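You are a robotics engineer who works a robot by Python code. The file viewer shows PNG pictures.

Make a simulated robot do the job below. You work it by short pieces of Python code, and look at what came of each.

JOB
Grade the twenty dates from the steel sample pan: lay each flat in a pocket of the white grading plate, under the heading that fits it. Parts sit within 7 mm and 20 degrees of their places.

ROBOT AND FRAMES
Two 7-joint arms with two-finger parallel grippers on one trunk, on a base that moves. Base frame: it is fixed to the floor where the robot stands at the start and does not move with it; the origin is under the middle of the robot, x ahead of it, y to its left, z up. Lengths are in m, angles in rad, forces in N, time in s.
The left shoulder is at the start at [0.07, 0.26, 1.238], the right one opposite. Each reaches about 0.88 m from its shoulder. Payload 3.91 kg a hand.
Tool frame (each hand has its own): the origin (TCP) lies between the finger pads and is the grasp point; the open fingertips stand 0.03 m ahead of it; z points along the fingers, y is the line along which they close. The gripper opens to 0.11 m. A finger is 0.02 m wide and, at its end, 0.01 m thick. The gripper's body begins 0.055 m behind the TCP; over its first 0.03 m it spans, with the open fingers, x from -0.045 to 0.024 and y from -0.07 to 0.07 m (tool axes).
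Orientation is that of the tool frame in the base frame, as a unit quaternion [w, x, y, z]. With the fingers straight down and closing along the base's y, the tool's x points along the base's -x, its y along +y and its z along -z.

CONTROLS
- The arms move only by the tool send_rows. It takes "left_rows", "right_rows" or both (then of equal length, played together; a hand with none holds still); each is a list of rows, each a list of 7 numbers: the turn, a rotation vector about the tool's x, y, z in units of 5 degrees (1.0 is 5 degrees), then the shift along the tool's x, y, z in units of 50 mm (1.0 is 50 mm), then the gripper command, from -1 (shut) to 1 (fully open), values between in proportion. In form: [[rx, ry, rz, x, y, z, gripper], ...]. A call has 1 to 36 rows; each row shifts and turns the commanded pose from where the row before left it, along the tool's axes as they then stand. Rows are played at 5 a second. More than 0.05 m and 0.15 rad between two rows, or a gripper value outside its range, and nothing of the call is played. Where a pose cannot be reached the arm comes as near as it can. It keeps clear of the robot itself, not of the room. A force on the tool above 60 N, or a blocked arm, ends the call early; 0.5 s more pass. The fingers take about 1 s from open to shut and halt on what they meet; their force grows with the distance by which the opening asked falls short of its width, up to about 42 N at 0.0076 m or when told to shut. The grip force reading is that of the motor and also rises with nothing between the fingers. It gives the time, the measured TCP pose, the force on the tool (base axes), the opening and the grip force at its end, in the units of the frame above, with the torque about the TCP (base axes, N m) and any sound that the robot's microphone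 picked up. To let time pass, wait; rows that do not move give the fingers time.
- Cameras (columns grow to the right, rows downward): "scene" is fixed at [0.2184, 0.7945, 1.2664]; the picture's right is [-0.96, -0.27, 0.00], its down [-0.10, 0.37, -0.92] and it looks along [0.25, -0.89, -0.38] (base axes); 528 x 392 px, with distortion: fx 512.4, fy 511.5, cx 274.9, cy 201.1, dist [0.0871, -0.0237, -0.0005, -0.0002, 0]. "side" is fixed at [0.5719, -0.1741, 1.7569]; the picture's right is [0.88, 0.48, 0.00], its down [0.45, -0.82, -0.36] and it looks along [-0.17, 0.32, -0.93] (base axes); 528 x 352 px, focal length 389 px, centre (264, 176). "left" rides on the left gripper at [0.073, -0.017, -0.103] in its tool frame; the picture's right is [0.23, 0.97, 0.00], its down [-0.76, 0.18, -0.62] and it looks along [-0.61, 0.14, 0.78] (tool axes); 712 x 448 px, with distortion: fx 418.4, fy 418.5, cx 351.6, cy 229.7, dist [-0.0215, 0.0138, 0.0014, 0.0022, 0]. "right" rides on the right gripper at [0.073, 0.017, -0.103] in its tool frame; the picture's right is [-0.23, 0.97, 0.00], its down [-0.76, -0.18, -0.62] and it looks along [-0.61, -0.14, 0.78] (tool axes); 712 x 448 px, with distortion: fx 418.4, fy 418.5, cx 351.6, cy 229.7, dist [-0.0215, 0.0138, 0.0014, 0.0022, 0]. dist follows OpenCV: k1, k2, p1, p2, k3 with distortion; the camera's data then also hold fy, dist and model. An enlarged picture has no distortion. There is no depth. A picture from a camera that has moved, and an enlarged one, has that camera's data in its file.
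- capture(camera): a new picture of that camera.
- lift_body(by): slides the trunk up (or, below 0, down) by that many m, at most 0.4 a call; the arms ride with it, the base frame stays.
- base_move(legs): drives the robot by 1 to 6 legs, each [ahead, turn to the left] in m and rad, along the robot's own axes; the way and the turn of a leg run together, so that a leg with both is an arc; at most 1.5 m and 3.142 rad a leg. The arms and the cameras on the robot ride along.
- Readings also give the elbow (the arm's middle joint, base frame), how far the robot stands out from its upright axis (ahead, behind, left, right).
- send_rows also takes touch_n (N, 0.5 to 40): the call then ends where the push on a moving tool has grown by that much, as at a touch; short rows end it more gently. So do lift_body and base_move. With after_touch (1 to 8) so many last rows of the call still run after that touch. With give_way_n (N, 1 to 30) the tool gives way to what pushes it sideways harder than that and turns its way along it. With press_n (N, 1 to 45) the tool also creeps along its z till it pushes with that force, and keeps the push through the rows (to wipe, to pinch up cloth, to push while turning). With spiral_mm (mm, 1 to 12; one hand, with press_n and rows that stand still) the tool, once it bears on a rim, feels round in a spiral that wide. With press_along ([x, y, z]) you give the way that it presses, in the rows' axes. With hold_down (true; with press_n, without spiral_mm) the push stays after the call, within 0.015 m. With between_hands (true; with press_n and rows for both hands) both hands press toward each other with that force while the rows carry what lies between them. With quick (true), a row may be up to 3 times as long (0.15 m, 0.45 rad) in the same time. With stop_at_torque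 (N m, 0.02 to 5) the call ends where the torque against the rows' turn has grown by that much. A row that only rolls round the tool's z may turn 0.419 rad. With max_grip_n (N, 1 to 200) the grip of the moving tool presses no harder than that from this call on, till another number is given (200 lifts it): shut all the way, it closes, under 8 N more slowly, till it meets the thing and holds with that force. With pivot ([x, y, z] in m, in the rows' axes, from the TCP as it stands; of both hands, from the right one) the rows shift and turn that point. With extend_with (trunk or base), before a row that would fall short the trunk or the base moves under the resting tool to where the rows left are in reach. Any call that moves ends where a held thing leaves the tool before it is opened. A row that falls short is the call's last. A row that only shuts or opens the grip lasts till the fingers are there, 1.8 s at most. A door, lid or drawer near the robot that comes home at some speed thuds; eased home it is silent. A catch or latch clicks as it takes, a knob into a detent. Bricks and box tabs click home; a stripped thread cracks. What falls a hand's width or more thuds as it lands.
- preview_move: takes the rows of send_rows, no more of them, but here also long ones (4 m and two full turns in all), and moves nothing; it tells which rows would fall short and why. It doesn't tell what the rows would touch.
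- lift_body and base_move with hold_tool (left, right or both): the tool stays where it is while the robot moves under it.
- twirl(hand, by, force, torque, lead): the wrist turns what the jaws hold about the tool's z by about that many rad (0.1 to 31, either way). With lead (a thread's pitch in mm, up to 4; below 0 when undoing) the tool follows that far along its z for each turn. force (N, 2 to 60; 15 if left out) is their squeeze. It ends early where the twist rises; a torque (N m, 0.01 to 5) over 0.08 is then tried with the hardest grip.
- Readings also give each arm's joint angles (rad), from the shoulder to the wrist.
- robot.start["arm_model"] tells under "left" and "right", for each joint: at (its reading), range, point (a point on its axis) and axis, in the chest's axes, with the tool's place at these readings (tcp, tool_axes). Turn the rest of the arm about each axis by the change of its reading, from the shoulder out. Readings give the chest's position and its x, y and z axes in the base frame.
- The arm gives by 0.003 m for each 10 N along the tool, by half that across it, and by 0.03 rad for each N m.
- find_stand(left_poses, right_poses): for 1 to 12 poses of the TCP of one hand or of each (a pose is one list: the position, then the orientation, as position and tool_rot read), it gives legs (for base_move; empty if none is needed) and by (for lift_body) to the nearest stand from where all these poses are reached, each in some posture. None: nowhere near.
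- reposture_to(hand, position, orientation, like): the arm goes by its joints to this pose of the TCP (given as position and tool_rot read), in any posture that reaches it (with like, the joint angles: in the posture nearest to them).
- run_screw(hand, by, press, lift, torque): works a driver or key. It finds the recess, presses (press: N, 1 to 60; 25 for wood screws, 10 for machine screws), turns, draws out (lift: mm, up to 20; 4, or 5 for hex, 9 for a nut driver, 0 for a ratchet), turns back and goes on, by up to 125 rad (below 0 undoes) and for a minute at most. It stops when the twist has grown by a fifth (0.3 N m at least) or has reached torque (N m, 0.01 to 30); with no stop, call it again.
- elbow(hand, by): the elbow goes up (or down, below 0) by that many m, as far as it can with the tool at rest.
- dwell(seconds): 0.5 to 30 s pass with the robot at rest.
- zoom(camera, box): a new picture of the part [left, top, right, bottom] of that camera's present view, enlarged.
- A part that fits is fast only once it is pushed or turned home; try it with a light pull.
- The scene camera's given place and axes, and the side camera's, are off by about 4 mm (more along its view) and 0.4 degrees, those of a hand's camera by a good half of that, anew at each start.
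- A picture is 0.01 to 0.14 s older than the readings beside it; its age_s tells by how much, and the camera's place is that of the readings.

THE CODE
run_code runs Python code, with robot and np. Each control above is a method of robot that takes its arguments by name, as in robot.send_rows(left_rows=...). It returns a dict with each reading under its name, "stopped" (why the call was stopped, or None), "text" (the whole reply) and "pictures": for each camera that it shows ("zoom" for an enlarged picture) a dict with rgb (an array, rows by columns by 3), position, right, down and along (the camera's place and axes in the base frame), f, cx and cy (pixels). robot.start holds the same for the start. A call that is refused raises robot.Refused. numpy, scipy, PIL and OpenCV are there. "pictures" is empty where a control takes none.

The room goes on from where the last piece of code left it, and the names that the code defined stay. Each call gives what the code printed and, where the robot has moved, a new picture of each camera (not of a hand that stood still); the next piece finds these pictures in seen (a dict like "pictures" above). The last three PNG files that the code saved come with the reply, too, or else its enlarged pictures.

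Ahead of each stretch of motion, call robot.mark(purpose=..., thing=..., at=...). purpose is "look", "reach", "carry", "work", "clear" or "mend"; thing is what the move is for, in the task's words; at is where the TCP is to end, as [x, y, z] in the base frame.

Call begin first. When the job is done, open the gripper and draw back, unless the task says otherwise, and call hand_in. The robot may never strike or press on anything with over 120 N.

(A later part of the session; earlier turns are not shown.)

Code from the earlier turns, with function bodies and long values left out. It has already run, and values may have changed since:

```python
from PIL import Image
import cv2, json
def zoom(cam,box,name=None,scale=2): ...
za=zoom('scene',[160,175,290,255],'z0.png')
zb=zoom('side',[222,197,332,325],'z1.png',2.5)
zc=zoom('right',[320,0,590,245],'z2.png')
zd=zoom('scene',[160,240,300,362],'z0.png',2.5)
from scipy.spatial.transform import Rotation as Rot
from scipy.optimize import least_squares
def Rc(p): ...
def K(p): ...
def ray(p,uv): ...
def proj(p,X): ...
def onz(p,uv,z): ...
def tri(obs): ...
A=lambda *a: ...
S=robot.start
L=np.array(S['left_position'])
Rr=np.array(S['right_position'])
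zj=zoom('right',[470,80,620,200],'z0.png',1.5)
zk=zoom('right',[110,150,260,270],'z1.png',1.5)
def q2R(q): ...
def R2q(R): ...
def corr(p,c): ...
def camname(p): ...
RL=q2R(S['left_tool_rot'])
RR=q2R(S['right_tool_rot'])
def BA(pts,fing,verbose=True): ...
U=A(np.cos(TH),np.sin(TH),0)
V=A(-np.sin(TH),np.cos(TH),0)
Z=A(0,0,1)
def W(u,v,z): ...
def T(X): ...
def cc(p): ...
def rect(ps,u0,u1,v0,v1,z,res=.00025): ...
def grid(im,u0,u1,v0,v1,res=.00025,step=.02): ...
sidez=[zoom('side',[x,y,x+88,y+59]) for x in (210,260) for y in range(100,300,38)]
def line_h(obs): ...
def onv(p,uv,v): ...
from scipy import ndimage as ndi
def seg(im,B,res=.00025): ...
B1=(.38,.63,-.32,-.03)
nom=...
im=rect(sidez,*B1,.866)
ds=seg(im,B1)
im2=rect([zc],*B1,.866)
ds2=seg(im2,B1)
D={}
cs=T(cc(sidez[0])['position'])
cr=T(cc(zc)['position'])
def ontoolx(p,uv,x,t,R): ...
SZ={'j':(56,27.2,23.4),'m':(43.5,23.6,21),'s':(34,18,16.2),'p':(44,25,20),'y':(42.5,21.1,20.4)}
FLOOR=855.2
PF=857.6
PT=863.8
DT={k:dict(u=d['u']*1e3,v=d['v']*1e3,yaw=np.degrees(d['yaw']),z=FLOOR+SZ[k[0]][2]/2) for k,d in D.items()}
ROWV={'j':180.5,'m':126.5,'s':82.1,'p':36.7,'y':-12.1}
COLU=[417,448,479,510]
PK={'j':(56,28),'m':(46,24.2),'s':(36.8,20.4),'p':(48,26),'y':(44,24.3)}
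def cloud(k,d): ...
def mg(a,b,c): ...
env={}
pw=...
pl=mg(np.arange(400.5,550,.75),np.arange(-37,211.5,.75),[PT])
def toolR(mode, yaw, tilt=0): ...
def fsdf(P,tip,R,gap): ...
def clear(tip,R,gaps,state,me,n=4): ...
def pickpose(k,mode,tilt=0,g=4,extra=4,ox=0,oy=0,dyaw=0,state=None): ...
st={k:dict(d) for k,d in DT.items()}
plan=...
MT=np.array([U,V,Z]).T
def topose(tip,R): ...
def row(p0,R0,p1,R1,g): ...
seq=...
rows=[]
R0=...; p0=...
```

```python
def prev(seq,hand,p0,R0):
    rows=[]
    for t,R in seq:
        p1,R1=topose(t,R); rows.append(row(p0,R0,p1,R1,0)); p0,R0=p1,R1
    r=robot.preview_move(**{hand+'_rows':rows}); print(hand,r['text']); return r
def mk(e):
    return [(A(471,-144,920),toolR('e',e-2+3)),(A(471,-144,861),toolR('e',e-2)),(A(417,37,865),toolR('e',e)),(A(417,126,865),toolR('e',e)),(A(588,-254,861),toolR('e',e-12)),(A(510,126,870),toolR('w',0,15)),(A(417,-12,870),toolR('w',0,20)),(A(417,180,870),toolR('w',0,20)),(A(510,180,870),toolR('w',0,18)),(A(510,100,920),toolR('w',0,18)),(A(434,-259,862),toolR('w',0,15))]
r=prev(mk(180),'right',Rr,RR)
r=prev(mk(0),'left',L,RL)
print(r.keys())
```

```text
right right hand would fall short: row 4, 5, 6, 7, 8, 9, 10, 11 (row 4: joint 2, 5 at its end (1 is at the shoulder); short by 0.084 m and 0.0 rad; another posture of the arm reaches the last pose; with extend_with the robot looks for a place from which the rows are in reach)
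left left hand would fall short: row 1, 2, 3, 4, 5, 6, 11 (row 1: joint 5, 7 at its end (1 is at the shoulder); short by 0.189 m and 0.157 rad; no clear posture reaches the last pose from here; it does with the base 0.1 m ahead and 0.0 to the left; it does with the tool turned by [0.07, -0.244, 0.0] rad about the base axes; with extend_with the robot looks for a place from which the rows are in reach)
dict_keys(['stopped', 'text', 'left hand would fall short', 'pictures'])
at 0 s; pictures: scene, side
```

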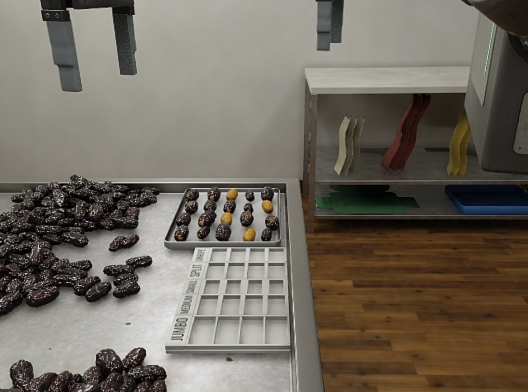

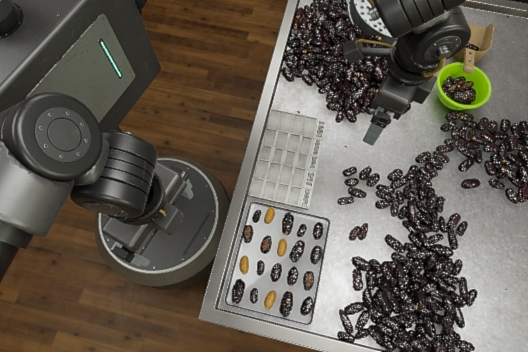

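```python
AM=S['arm_model']['right']; q0=A(*AM['at']); RNG=np.array(AM['range']); PP=np.array(AM['point']); AX=np.array(AM['axis']); AX/=np.linalg.norm(AX,axis=1)[:,None]
def fk(q):
    R=np.eye(3);t=np.zeros(3);P=[]
    for i in range(7):
        P.append(R@PP[i]+t); Ri=cv2.Rodrigues(AX[i]*(q[i]-q0[i]))[0]; t=t+R@(PP[i]-Ri@PP[i]); R=R@Ri
    return R@A(*AM['tcp'])+t,R@np.array(AM['tool_axes']).T,np.array(P)
def ik(p,R,head,ch,qi):
    Rb=Rot.from_euler('z',head).as_matrix(); pc=Rb.T@(p-ch); Rc_=Rb.T@R
    def f(q):
        a,b,_=fk(q); m=np.minimum(q-RNG[:,0],RNG[:,1]-q)
        return np.r_[(a-pc)*100,cv2.Rodrigues(b.T@Rc_)[0].ravel()*20,.3*np.exp(-m/.25)]
    s=least_squares(f,np.clip(qi,RNG[:,0]+1e-3,RNG[:,1]-1e-3),bounds=(RNG[:,0],RNG[:,1]),max_nfev=60); q=s.x
    return q,np.linalg.norm(s.fun[:3])/100,np.minimum(q-RNG[:,0],RNG[:,1]-q)
for head in (.27,.45,.6,.75):
    print('head',head); q=q0.copy(); q[6]=0
    for t,R in mk(180)[1:]:
        q,e,m=ik(*topose(t,R),head,A(0,0,1.2386),q); print(t,np.round(q,2),round(e,4),round(m.min(),2),m.argmin()+1,np.round(Rot.from_euler('z',head).apply(fk(q)[2][3])+[0,0,1.2386],2))
poses=[list(topose(t,R)[0])+R2q(topose(t,R)[1]) for t,R in mk(180)]
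print(robot.find_stand(right_poses=poses)['text'])
```

```text
head 0.27
[ 471. -144.  861.] [ 1.72  0.29 -2.13  1.89 -1.04 -0.02  0.01] 0.0 0.43 5 [ 0.51 -0.22  1.28]
[417.  37. 865.] [ 1.69 -0.16 -2.02  1.72 -1.09  0.05  0.29] 0.0 0.24 2 [ 0.47 -0.05  1.27]
[417. 126. 865.] [ 1.6  -0.36 -1.92  1.38 -1.22  0.09  0.19] 0.0001 0.04 2 [0.42 0.02 1.24]
[ 588. -254.  861.] [ 1.68  0.43 -2.14  1.42 -1.07  0.18 -0.35] 0.0 0.4 5 [ 0.51 -0.27  1.26]
[510. 126. 870.] [ 1.62 -0.4  -2.15  0.87 -1.08  0.64 -1.76] 0.0138 0.0 2 [0.42 0.02 1.24]
[417. -12. 870.] [ 1.68 -0.04 -2.09  1.56 -1.03  0.47 -1.53] 0.0 0.36 2 [ 0.49 -0.09  1.27]
[417. 180. 870.] [ 1.49 -0.4  -1.8   0.99 -1.29  0.36 -1.7 ] 0.0185 0.0 2 [0.41 0.03 1.2 ]
[510. 180. 870.] [ 1.6  -0.4  -2.09  0.88 -0.99  0.6  -1.68] 0.0329 0.0 2 [0.42 0.02 1.23]
[510. 100. 920.] [ 1.78 -0.4  -2.32  0.95 -0.91  0.91 -1.63] 0.0065 0.0 2 [0.42 0.02 1.29]
[ 434. -259.  862.] [ 1.73  0.55 -2.19  1.86 -1.1   0.24 -1.88] 0.0 0.36 5 [ 0.51 -0.31  1.27]
head 0.45
[ 471. -144.  861.] [ 1.72  0.53 -2.15  2.07 -1.07 -0.12  0.12] 0.0 0.4 5 [ 0.55 -0.21  1.27]
[417.  37. 865.] [ 1.73  0.01 -2.09  1.91 -1.03 -0.02  0.47] 0.0 0.42 2 [ 0.51 -0.02  1.28]
[417. 126. 865.] [ 1.68 -0.18 -2.02  1.62 -1.1   0.08  0.42] 0.0 0.22 2 [0.46 0.04 1.26]
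[ 588. -254.  861.] [ 1.71  0.72 -2.14  1.64 -1.09  0.07 -0.27] 0.0 0.38 5 [ 0.55 -0.28  1.26]
[510. 126. 870.] [ 1.64 -0.23 -2.17  1.   -1.09  0.64 -1.66] 0.0 0.17 2 [0.45 0.05 1.25]
[417. -12. 870.] [ 1.69  0.2  -2.1   1.78 -1.    0.36 -1.39] 0.0 0.47 5 [ 0.54 -0.08  1.27]
[417. 180. 870.] [ 1.62 -0.31 -2.06  1.11 -1.09  0.6  -1.47] 0.0001 0.09 2 [0.43 0.08 1.24]
[510. 180. 870.] [ 1.68 -0.4  -2.49  0.85 -0.71  0.96 -1.41] 0.0041 0.0 2 [0.41 0.09 1.25]
[510. 100. 920.] [ 1.76 -0.15 -2.18  1.14 -1.07  0.74 -1.62] 0.0 0.25 2 [0.47 0.03 1.29]
[ 434. -259.  862.] [ 1.73  0.83 -2.19  2.03 -1.13  0.14 -1.82] 0.0 0.33 5 [ 0.54 -0.32  1.27]
head 0.6
[ 471. -144.  861.] [ 1.72  0.73 -2.17  2.21 -1.1  -0.19  0.19] 0.0 0.3 4 [ 0.58 -0.2   1.27]
[417.  37. 865.] [ 1.73  0.17 -2.12  2.07 -1.03 -0.09  0.59] 0.0 0.43 5 [0.54 0.01 1.28]
[417. 126. 865.] [ 1.72 -0.03 -2.08  1.8  -1.04  0.03  0.57] 0.0 0.37 2 [0.49 0.07 1.28]
[ 588. -254.  861.] [ 1.73  0.97 -2.15  1.79 -1.12 -0.   -0.24] 0.0 0.35 5 [ 0.57 -0.29  1.26]
[510. 126. 870.] [ 1.67  0.02 -2.13  1.29 -1.04  0.51 -1.5 ] 0.0 0.42 2 [0.51 0.05 1.26]
[417. -12. 870.] [ 1.68  0.4  -2.09  1.94 -1.    0.27 -1.3 ] 0.0 0.47 5 [ 0.57 -0.07  1.26]
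[417. 180. 870.] [ 1.64 -0.09 -2.05  1.37 -1.01  0.5  -1.3 ] 0.0 0.31 2 [0.48 0.09 1.25]
[510. 180. 870.] [ 1.63 -0.16 -2.19  0.97 -1.07  0.71 -1.6 ] 0.0 0.24 2 [0.46 0.1  1.24]
[510. 100. 920.] [ 1.78  0.1  -2.14  1.4  -1.03  0.61 -1.48] 0.0 0.42 3 [0.52 0.03 1.3 ]
[ 434. -259.  862.] [ 1.75  1.07 -2.2   2.15 -1.18  0.07 -1.79] 0.0 0.29 5 [ 0.55 -0.32  1.26]
head 0.75
[ 471. -144.  861.] [ 1.72  0.95 -2.19  2.34 -1.14 -0.27  0.25] 0.0 0.17 4 [ 0.6  -0.19  1.26]
[417.  37. 865.] [ 1.73  0.33 -2.15  2.21 -1.05 -0.18  0.71] 0.0 0.3 4 [0.56 0.04 1.28]
[417. 126. 865.] [ 1.73  0.13 -2.11  1.96 -1.03 -0.04  0.69] 0.0 0.44 5 [0.52 0.1  1.28]
[ 588. -254.  861.] [ 1.77  1.24 -2.16  1.9  -1.17 -0.07 -0.24] 0.0 0.3 5 [ 0.58 -0.3   1.25]
[510. 126. 870.] [ 1.69  0.26 -2.11  1.51 -1.02  0.4  -1.39] 0.0 0.45 5 [0.55 0.06 1.27]
[417. -12. 870.] [ 1.67  0.61 -2.09  2.09 -1.01  0.18 -1.23] 0.0 0.42 4 [ 0.6  -0.06  1.26]
[417. 180. 870.] [ 1.66  0.12 -2.05  1.58 -0.96  0.41 -1.17] 0.0 0.5 5 [0.52 0.1  1.26]
[510. 180. 870.] [ 1.66  0.1  -2.13  1.26 -1.03  0.56 -1.45] 0.0 0.44 3 [0.51 0.11 1.26]
[510. 100. 920.] [ 1.8   0.33 -2.13  1.61 -1.02  0.51 -1.38] 0.0 0.44 3 [0.56 0.03 1.31]
[ 434. -259.  862.] [ 1.76  1.34 -2.21  2.25 -1.25  0.01 -1.8 ] 0.0 0.22 5 [ 0.56 -0.33  1.24]
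legs: [[0.0, 1.107], [0.1677, 0.0], [0.0, -0.845]]
by: 0.0
at 0 s; pictures: scene, side
```

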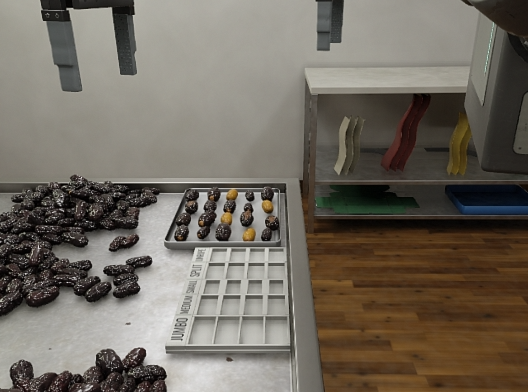

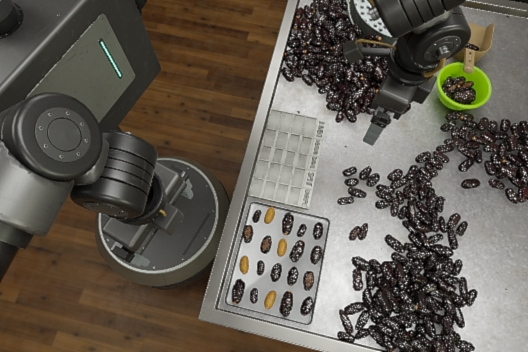

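```python
robot.mark(purpose='reach',thing='dates in the steel sample pan',at=[0.369,0.117,1.192])
r=robot.base_move(legs=[[0,0.62]]); print(r['text']); last=r; r1=r
```

```text
clock: 2.3
left_position: [0.3416, 0.5319, 1.181]
left_tool_rot: [-0.001, -0.303, 0.953, 0.001]
left_force: [0.6, -0.1, 0.1]
left_torque: [-0.02, 0.01, -0.02]
left_finger_gap: 0.1098
left_grip_force: 0.0
left_joint angles: [2.187, 0.346, -2.065, 1.351, -1.461, 0.616, 2.464]
left_elbow: [0.095, 0.5148, 1.4338]
right_position: [0.3694, 0.1149, 1.1935]
right_tool_rot: [-0.001, -0.304, 0.953, 0.002]
right_force: [0.1, 0.0, 0.2]
right_torque: [-0.01, -0.01, 0.05]
right_finger_gap: 0.1103
right_grip_force: 0.1
right_joint angles: [2.169, 0.36, -1.456, 2.225, -1.459, 0.639, -2.777]
right_elbow: [0.513, -0.0822, 1.4465]
trunk travel left (down, up): [-0.748, 0.192]
robot x, y, heading: [-0.0002, 0.0008, 0.618]
stands out: [0.641, 0.284, 0.444, 0.432]
chest position: [0.0016, -0.0015, 1.2382]
chest axes: [[0.815, 0.5795, -0.0002], [-0.5795, 0.815, 0.001], [0.0007, -0.0007, 1.0]]
at 2 s; pictures: scene, right, left, side
```

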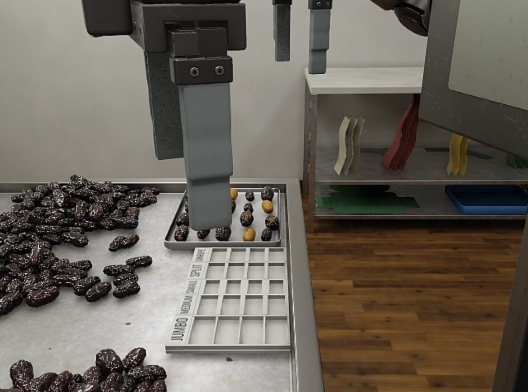

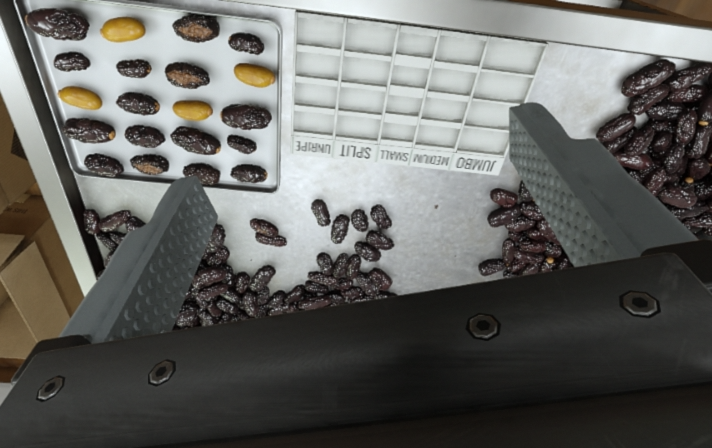

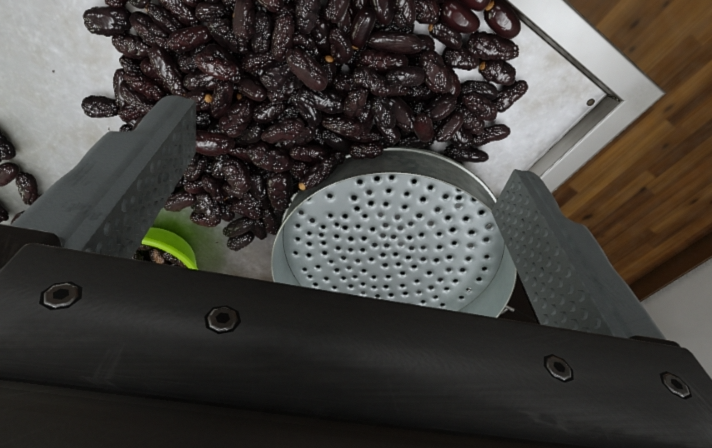

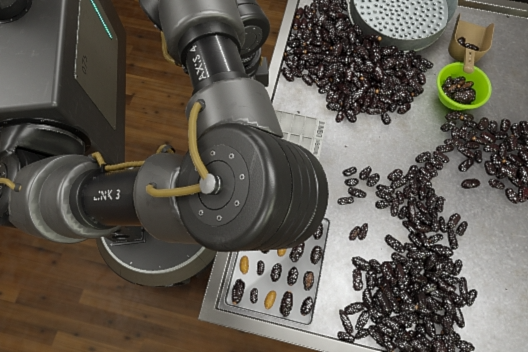

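```python
h1=[zoom('right',[280,0,560,180]),zoom('right',[10,0,300,195])]
B2=(.39,.58,-.05,.23)
def drawmap(im,B,res=.00025,state=None,pockets=True):
    im=im.copy(); px=lambda u,v:(int(round((u/1e3-B[0])/res)),int(round((B[3]-v/1e3)/res)))
    if pockets:
        for r_ in ROWV:
            for cu in COLU: cv2.rectangle(im,px(cu-PK[r_][1]/2,ROWV[r_]-PK[r_][0]/2),px(cu+PK[r_][1]/2,ROWV[r_]+PK[r_][0]/2),(0,0,255),1)
    for k,d in (state or {}).items():
        P=cloud(k,d); h=cv2.convexHull(np.array([px(a,b) for a,b,_ in P[::24]])); cv2.polylines(im,[h],True,(0,255,0),1)
    return im
Image.fromarray(grid(drawmap(rect(h1,*B2,.8638),B2),*B2)).save('z0.png')
Image.fromarray(grid(drawmap(rect(h1,*B1,.8655),B1,state=DT),*B1)).save('z1.png')
def pose(r): return np.array(r['right_position']),q2R(r['right_tool_rot'])
p,R=pose(last)
_=prev([(A(430,-60,1050),toolR('e',-80))]+mk(180),'right',p,R)
```

```text
right every row is in reach
at 2 s; pictures: scene, side, z0.png, z1.png
```

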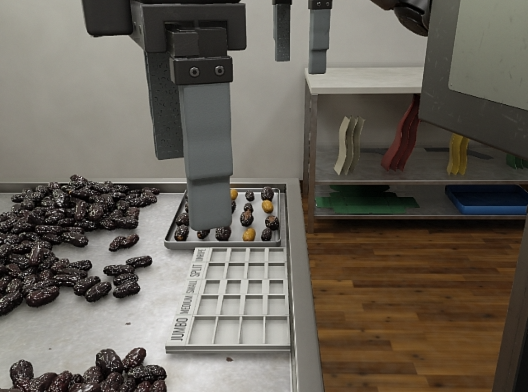

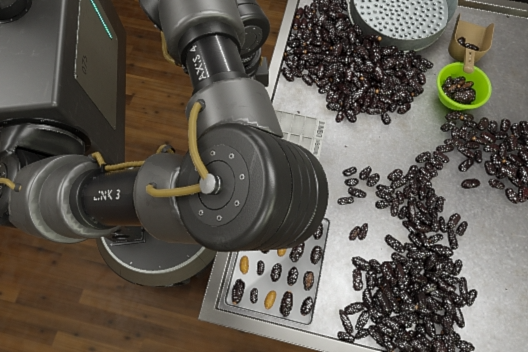

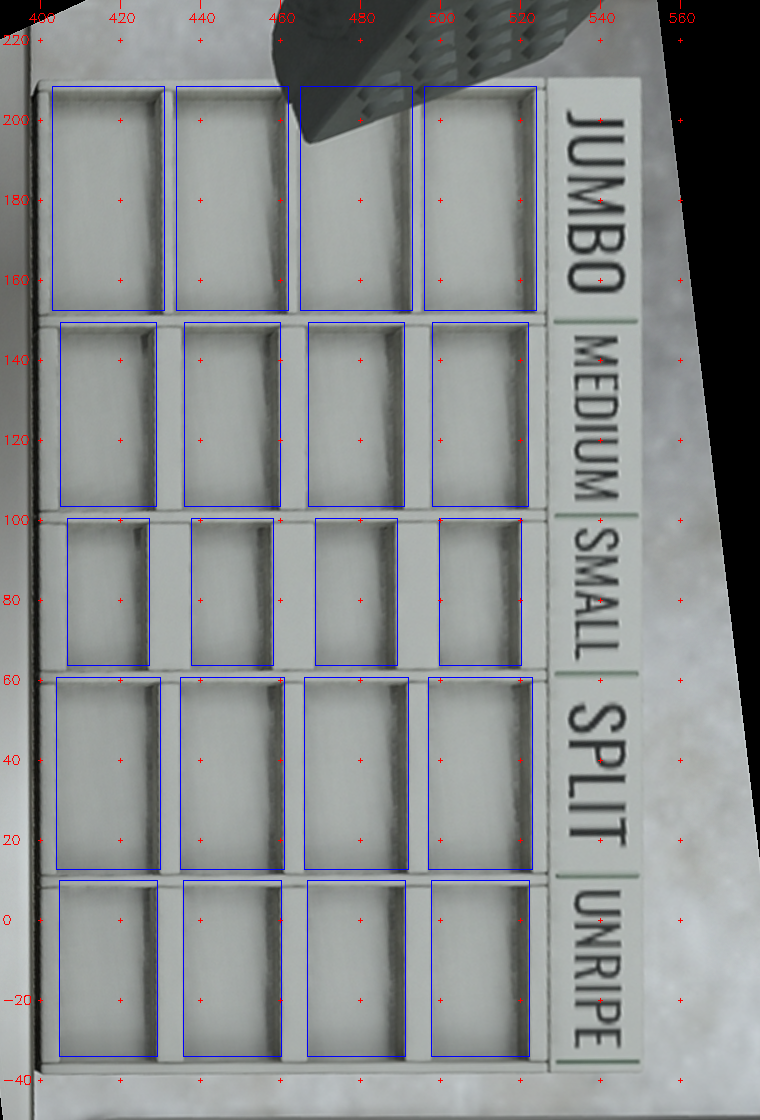

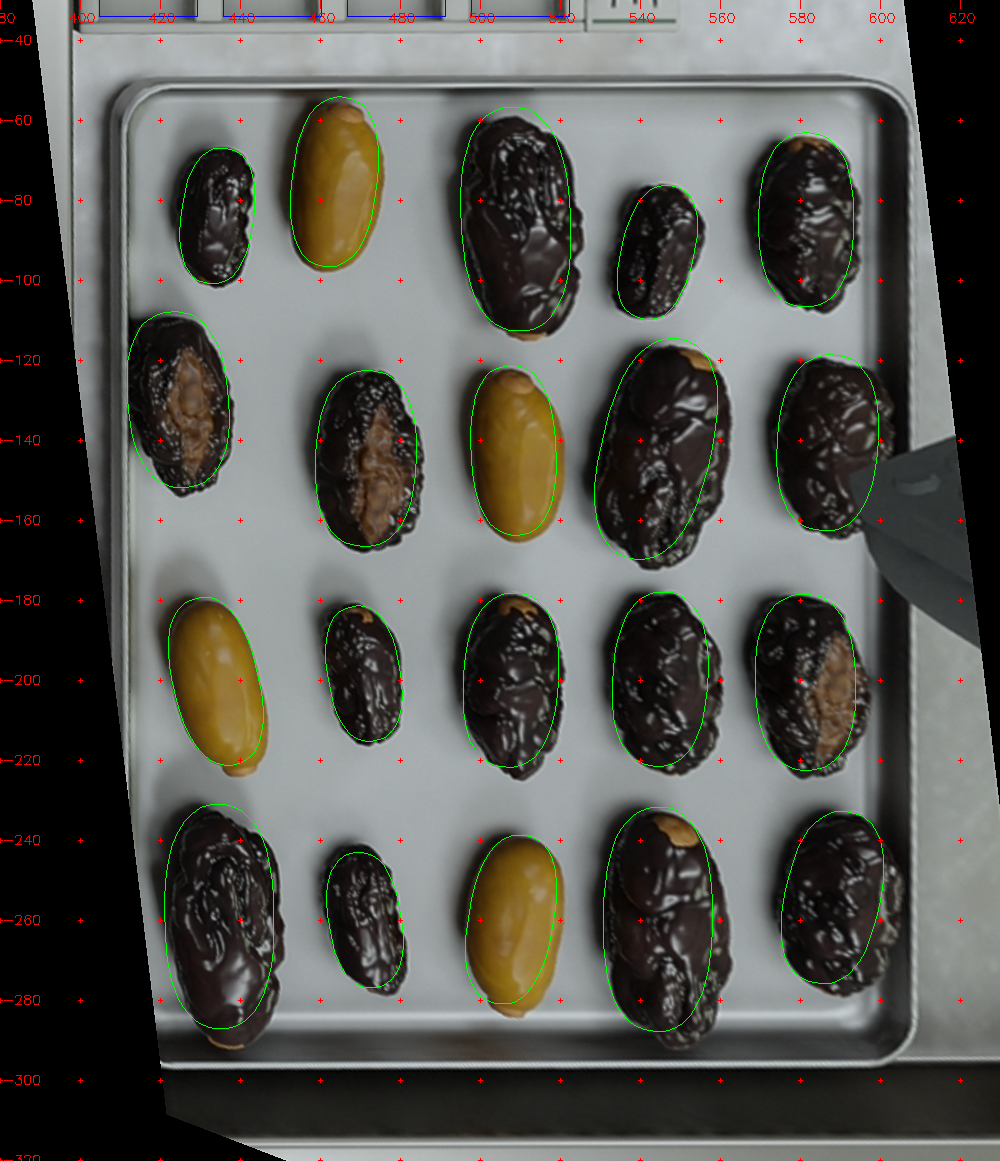

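```python
def tipof(p,R): Rt=MT.T@R; return MT.T@p*1000+Rt@A(0,0,30),Rt
def cur(): return tipof(*pose(last))
G=lambda gap: float(np.clip(gap/55-1,-1,1))
sm=lambda x:(lambda t:t*t*(3-2*t))(np.clip(x,0,1))
def poly(ws,rad=25,n=600):
    ws=[np.array(w,float) for w in ws]; P=[ws[0]]
    for i in range(1,len(ws)-1):
        a,b,c=ws[i-1:i+2]; la,lc=np.linalg.norm(a-b),np.linalg.norm(c-b)
        rr=rad[i-1] if hasattr(rad,'__len__') else (rad,rad)
        p=b+(a-b)*min(rr[0]/la,1 if i==1 else .5); q=b+(c-b)*min(rr[1]/lc,1 if i==len(ws)-2 else .5)
        P+=[(1-t)**2*p+2*t*(1-t)*b+t*t*q for t in np.linspace(0,1,30)]
    P=np.array(P+[ws[-1]]); s=np.r_[0,np.cumsum(np.linalg.norm(np.diff(P,axis=0),axis=1))]; ss=np.linspace(0,s[-1],n)
    return np.stack([np.interp(ss,s,P[:,i]) for i in range(3)],1),ss
def timed(P,Rs,gs,vmax=42,acc=16,wmax=.14,vend=0):
    # per-row limits: vmax mm, acc mm per row^2
    Pt=P-Rs[:,:,2]*30
    dl=np.maximum(np.linalg.norm(np.diff(Pt,axis=0),axis=1),Rot.from_matrix(np.einsum('nji,njk->nik',Rs[:-1],Rs[1:])).magnitude()/wmax*vmax)+1e-9
    s=np.r_[0,np.cumsum(dl)]; m=(s[1:]+s[:-1])/2
    v=np.minimum(vmax,np.minimum(np.sqrt(2*acc*m),np.sqrt(2*acc*(s[-1]-m))+vend)); t=np.r_[0,np.cumsum(dl/v)]
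    n=max(1,int(np.ceil(t[-1]))); ii=np.clip(np.round(np.interp(np.linspace(0,t[-1],n+1),t,np.arange(len(t)))).astype(int),0,len(t)-1)
    return [row(*topose(P[a],Rs[a]),*topose(P[b],Rs[b]),float(gs[b])) for a,b in zip(ii[:-1],ii[1:])]
def pathrows(ws,R0,R1,g0,g1,rad=25,s0=0,s1=0,rv=None,**kw):
    P,s=poly(ws,rad); f=np.clip((s-s0)/max(s[-1]-s0-s1,1e-6),0,1)
    rv=Rot.from_matrix(R0.T@R1).as_rotvec() if rv is None else rv
    Rs=R0@Rot.from_rotvec(f[:,None]*rv).as_matrix()
    return timed(P,Rs,np.where(s>s0,g1,g0),**kw)
def send(rows,**kw):
    global last
    r=robot.send_rows(right_rows=[[float(x) for x in q] for q in rows],**kw); last=r
    t,R=cur(); extra=[l for l in r['text'].split('\n') if not l.startswith(('left_','right_','clock','trunk','robot x','stands','chest','at '))]
    print(len(rows),'rows t=%.1f'%r['clock'],'tip',np.round(t,1),'gap %.1f'%(r['right_finger_gap']*1e3),'grip',r['right_grip_force'],'F',r['right_force'],'stopped:',r['stopped'],extra)
    return r
def mark(purpose,thing,tip,R): robot.mark(purpose=purpose,thing=thing,at=[round(float(x),4) for x in topose(tip,R)[0]])
NAME={'j':'jumbo date','m':'medium date','s':'small date','p':'split date','y':'unripe date'}
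tip,Rg,gap,w=pickpose('p22','e',0,4,5)
t0,R0=cur(); hov=tip+[0,0,32]
rv=Rot.from_matrix(R0.T@Rg).as_rotvec(); print(rv)
if rv[2]<0: rv=rv*(1-2*np.pi/np.linalg.norm(rv))
rows=pathrows([t0,hov+[0,0,70],hov],R0,Rg,1,G(gap),rad=[(120,60)],s1=8,rv=rv,wmax=.145)
print(len(rows),robot.preview_move(right_rows=rows)['text'])
mark('reach',NAME['p'],tip,Rg)
r=send(rows); print(hov,np.degrees(Rot.from_matrix(Rg.T@cur()[1]).as_rotvec()),r['right_joint angles'])
```

```text
[ 0.0042 -0.0015  0.3894]
11 every row is in reach
11 rows t=5.0 tip [ 470.7 -143.9  893. ] gap 48.8 grip 0.0 F [0.2, 0.6, -0.8] stopped: None ["right joints allow a turn about the tool's z of: [5.76, 0.0]"]
[ 471.3351 -144.5053  893.2   ] [ 0.2409 -0.0878 -0.0261] [1.782, 0.778, -2.1, 2.283, -1.187, -0.126, -2.883]
at 5 s; pictures: scene, right, side
```

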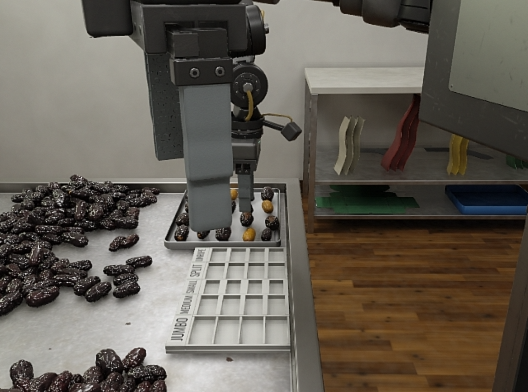

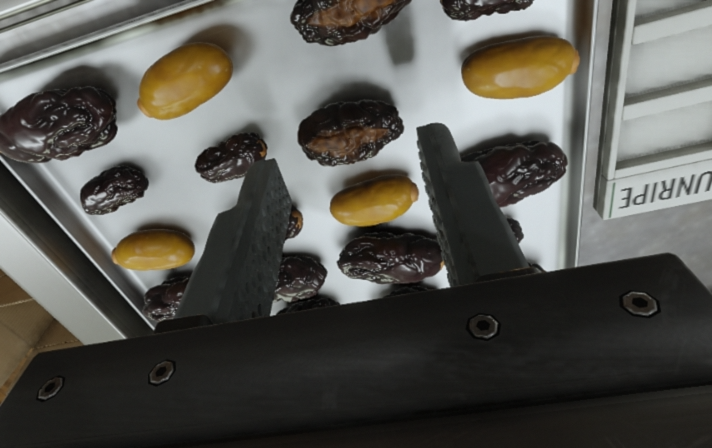

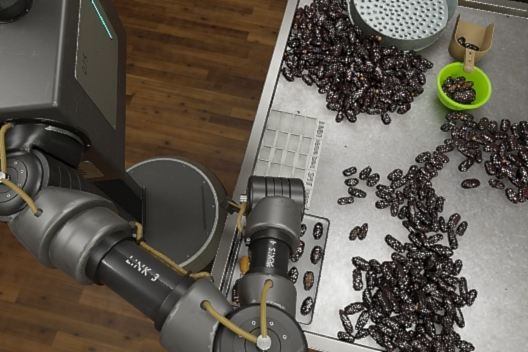

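```python
def projT(p,P): return proj(cc(p),(np.array(P).reshape(-1,3)@MT.T)/1000)
def overlay(p,state,name,sc=2,ghost=None,gap=None,pockets=True,shift=np.zeros(3),fingers=True):
    im=cv2.resize(p['rgb'],None,fx=sc,fy=sc,interpolation=cv2.INTER_CUBIC); im=(255*(im/255.)**.8).astype(np.uint8)
    I=lambda P:np.round((projT(p,P)*sc-.5)*16).astype(np.int32)
    def vis(P):
        q=cc(p); c=((np.array(P).reshape(-1,3)@MT.T)/1000-q['position'])@Rc(q); return (c[:,2]>.02).all() and (np.hypot(c[:,0],c[:,1])<1.6*c[:,2]).all()
    for k,d in state.items():
        P=cloud(k,d)+shift
        if vis(P): cv2.polylines(im,[cv2.convexHull(I(P))],True,(0,255,0),1,cv2.LINE_AA,4)
    if pockets:
        for r_ in ROWV:
            for cu in COLU:
                P=np.array([[cu+a*PK[r_][1]/2,ROWV[r_]+b*PK[r_][0]/2,PT] for a,b in[(-1,-1),(1,-1),(1,1),(-1,1)]])+shift
                if vis(P): cv2.polylines(im,[I(P)],True,(0,0,255),1,cv2.LINE_AA,4)
    t,R=cur(); gap=gap or last['right_finger_gap']*1e3
    for (tt,RR_),col in ([((t,R),(255,0,0))] if fingers else [])+([(ghost,(255,255,0))] if ghost else []):
        for s_ in(-1,1):
            cv2.polylines(im,[I([tt+RR_@A(a*10,s_*(gap/2+b),0) for a,b in[(-1,0),(1,0),(1,10.2),(-1,10.2)]])],True,col,1,cv2.LINE_AA,4)
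    Image.fromarray(im).save(name)
h2=zoom('right',[0,0,712,448]); h2pose=pose(last)
overlay(h2,DT,'z0.png',ghost=(tip,Rg))
sz=zoom('scene',[205,160,293,226]); overlay(sz,DT,'z1.png')
h2b=zoom('right',[240,60,480,210]); overlay(h2b,DT,'z2.png',ghost=(tip,Rg))
_=prev([(tip,Rg),(tip+[0,0,50],Rg),(A(417,37,910),toolR('e',0)),(A(417,37,865),toolR('e',0))],'right',*pose(last))
```

```text
right every row is in reach
at 5 s; pictures: scene, side, z0.png, z1.png, z2.png
```

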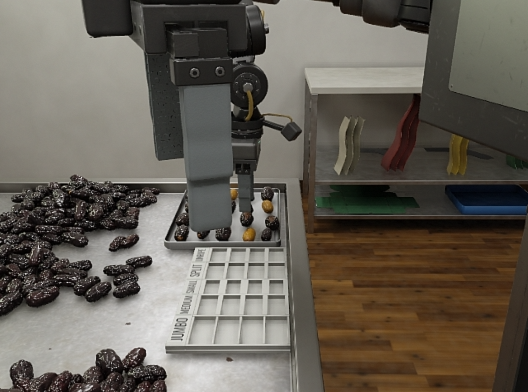

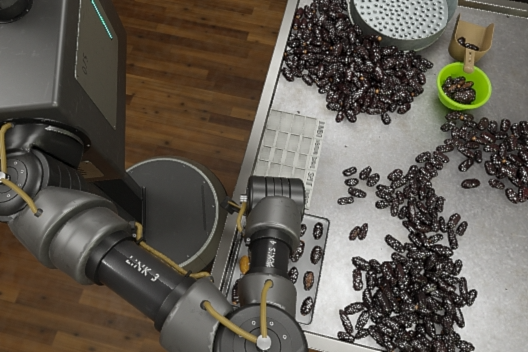

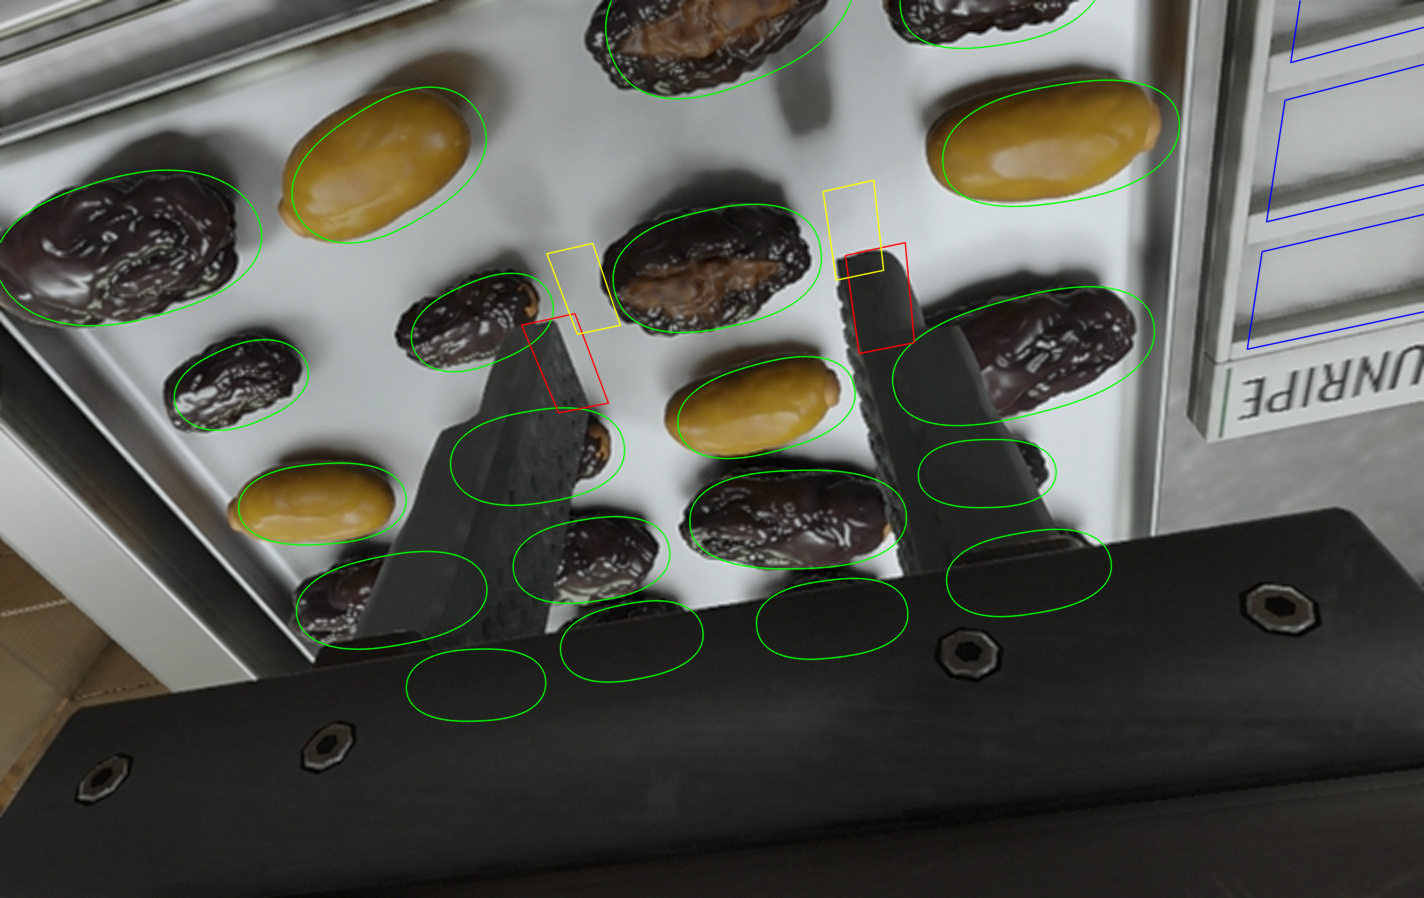

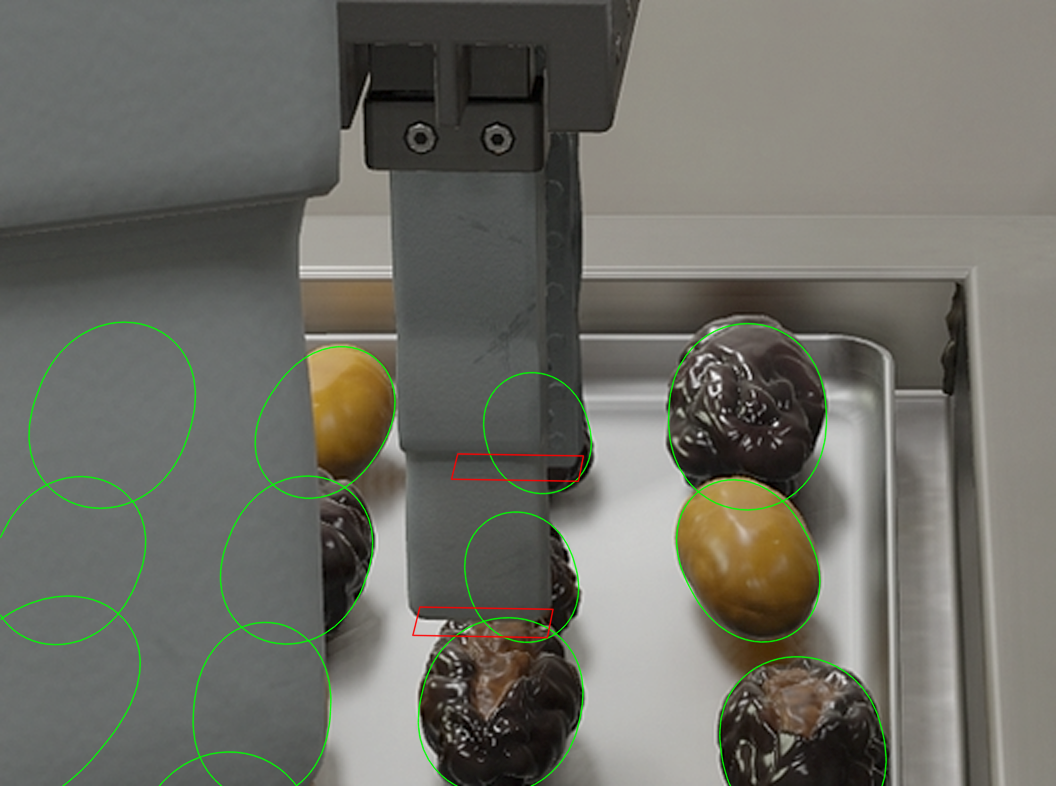

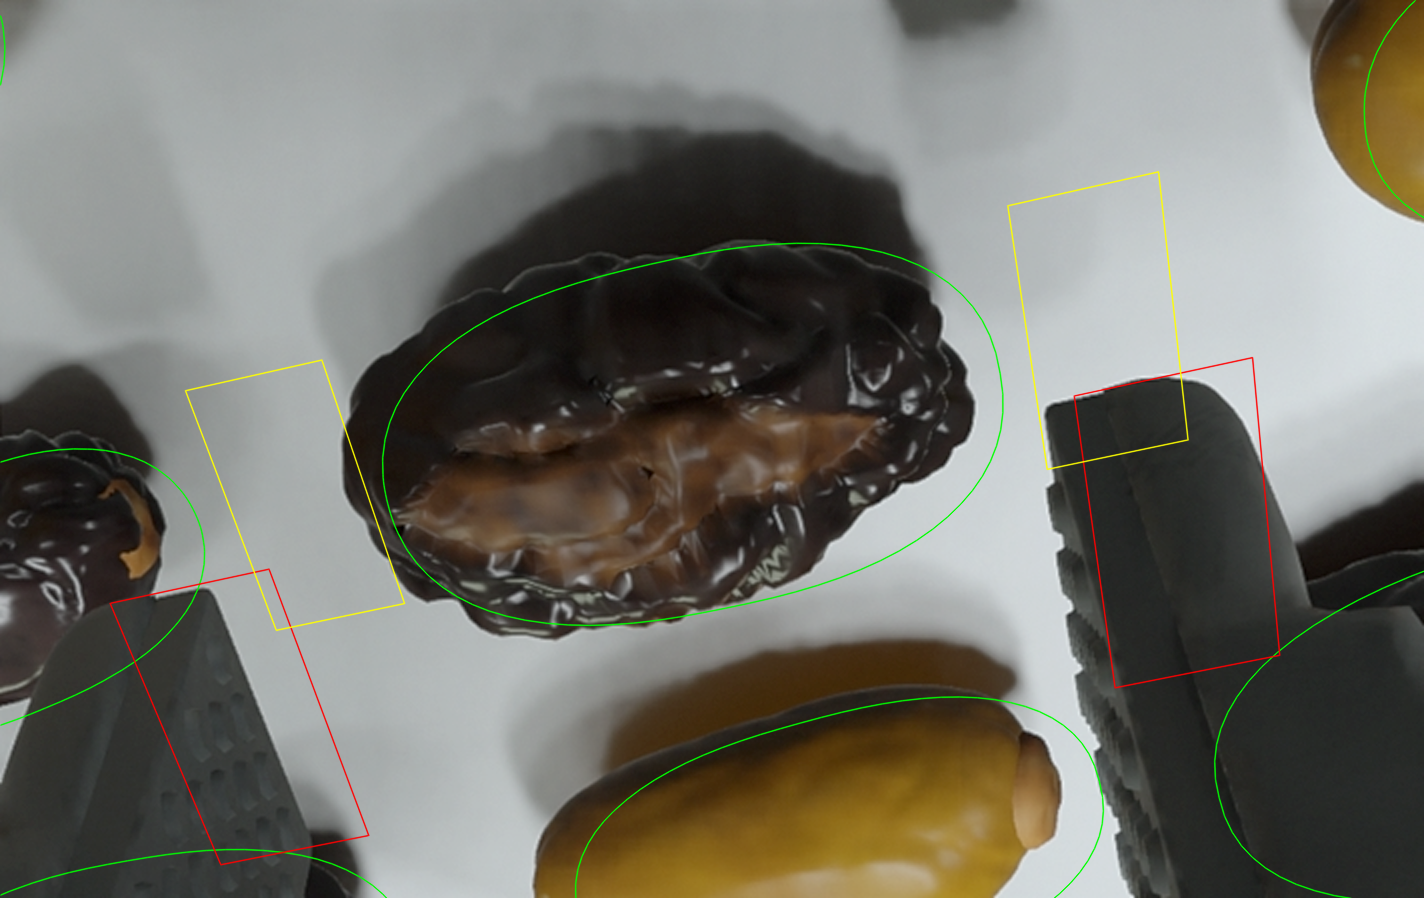

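```python
for p_,(pp,R_) in [(zc,(Rr,RR)),(h1[0],pose(r1)),(h2,h2pose)]:
    print(R_.T@(p_['position']-pp)*1000,(R_.T@Rc(p_)).T.ravel())
h2c=zoom('right',[560,0,712,240],'z0.png',2)
Image.fromarray(h1[0]['rgb']).resize((1424,898),Image.LANCZOS).save('z1.png')
im=zoom('right',[230,105,490,235]);h2d=im
Image.fromarray((255*(im['rgb']/255.)**.55).astype(np.uint8)).resize((1424,898),Image.LANCZOS).save('z2.png')
```

```text
[  72.2377   18.7556 -102.7   ] [-0.2272  0.9739 -0.0002 -0.7611 -0.1777 -0.6238 -0.6076 -0.1415  0.7815]
[  72.1676   17.9278 -101.9721] [-0.2272  0.9738  0.0033 -0.7609 -0.1754 -0.6247 -0.6078 -0.1444  0.7809]
[  72.7414   16.323  -103.1811] [-0.227   0.9739  0.0013 -0.7624 -0.1769 -0.6225 -0.606  -0.1423  0.7826]
at 5 s; pictures: z0.png, z1.png, z2.png
```

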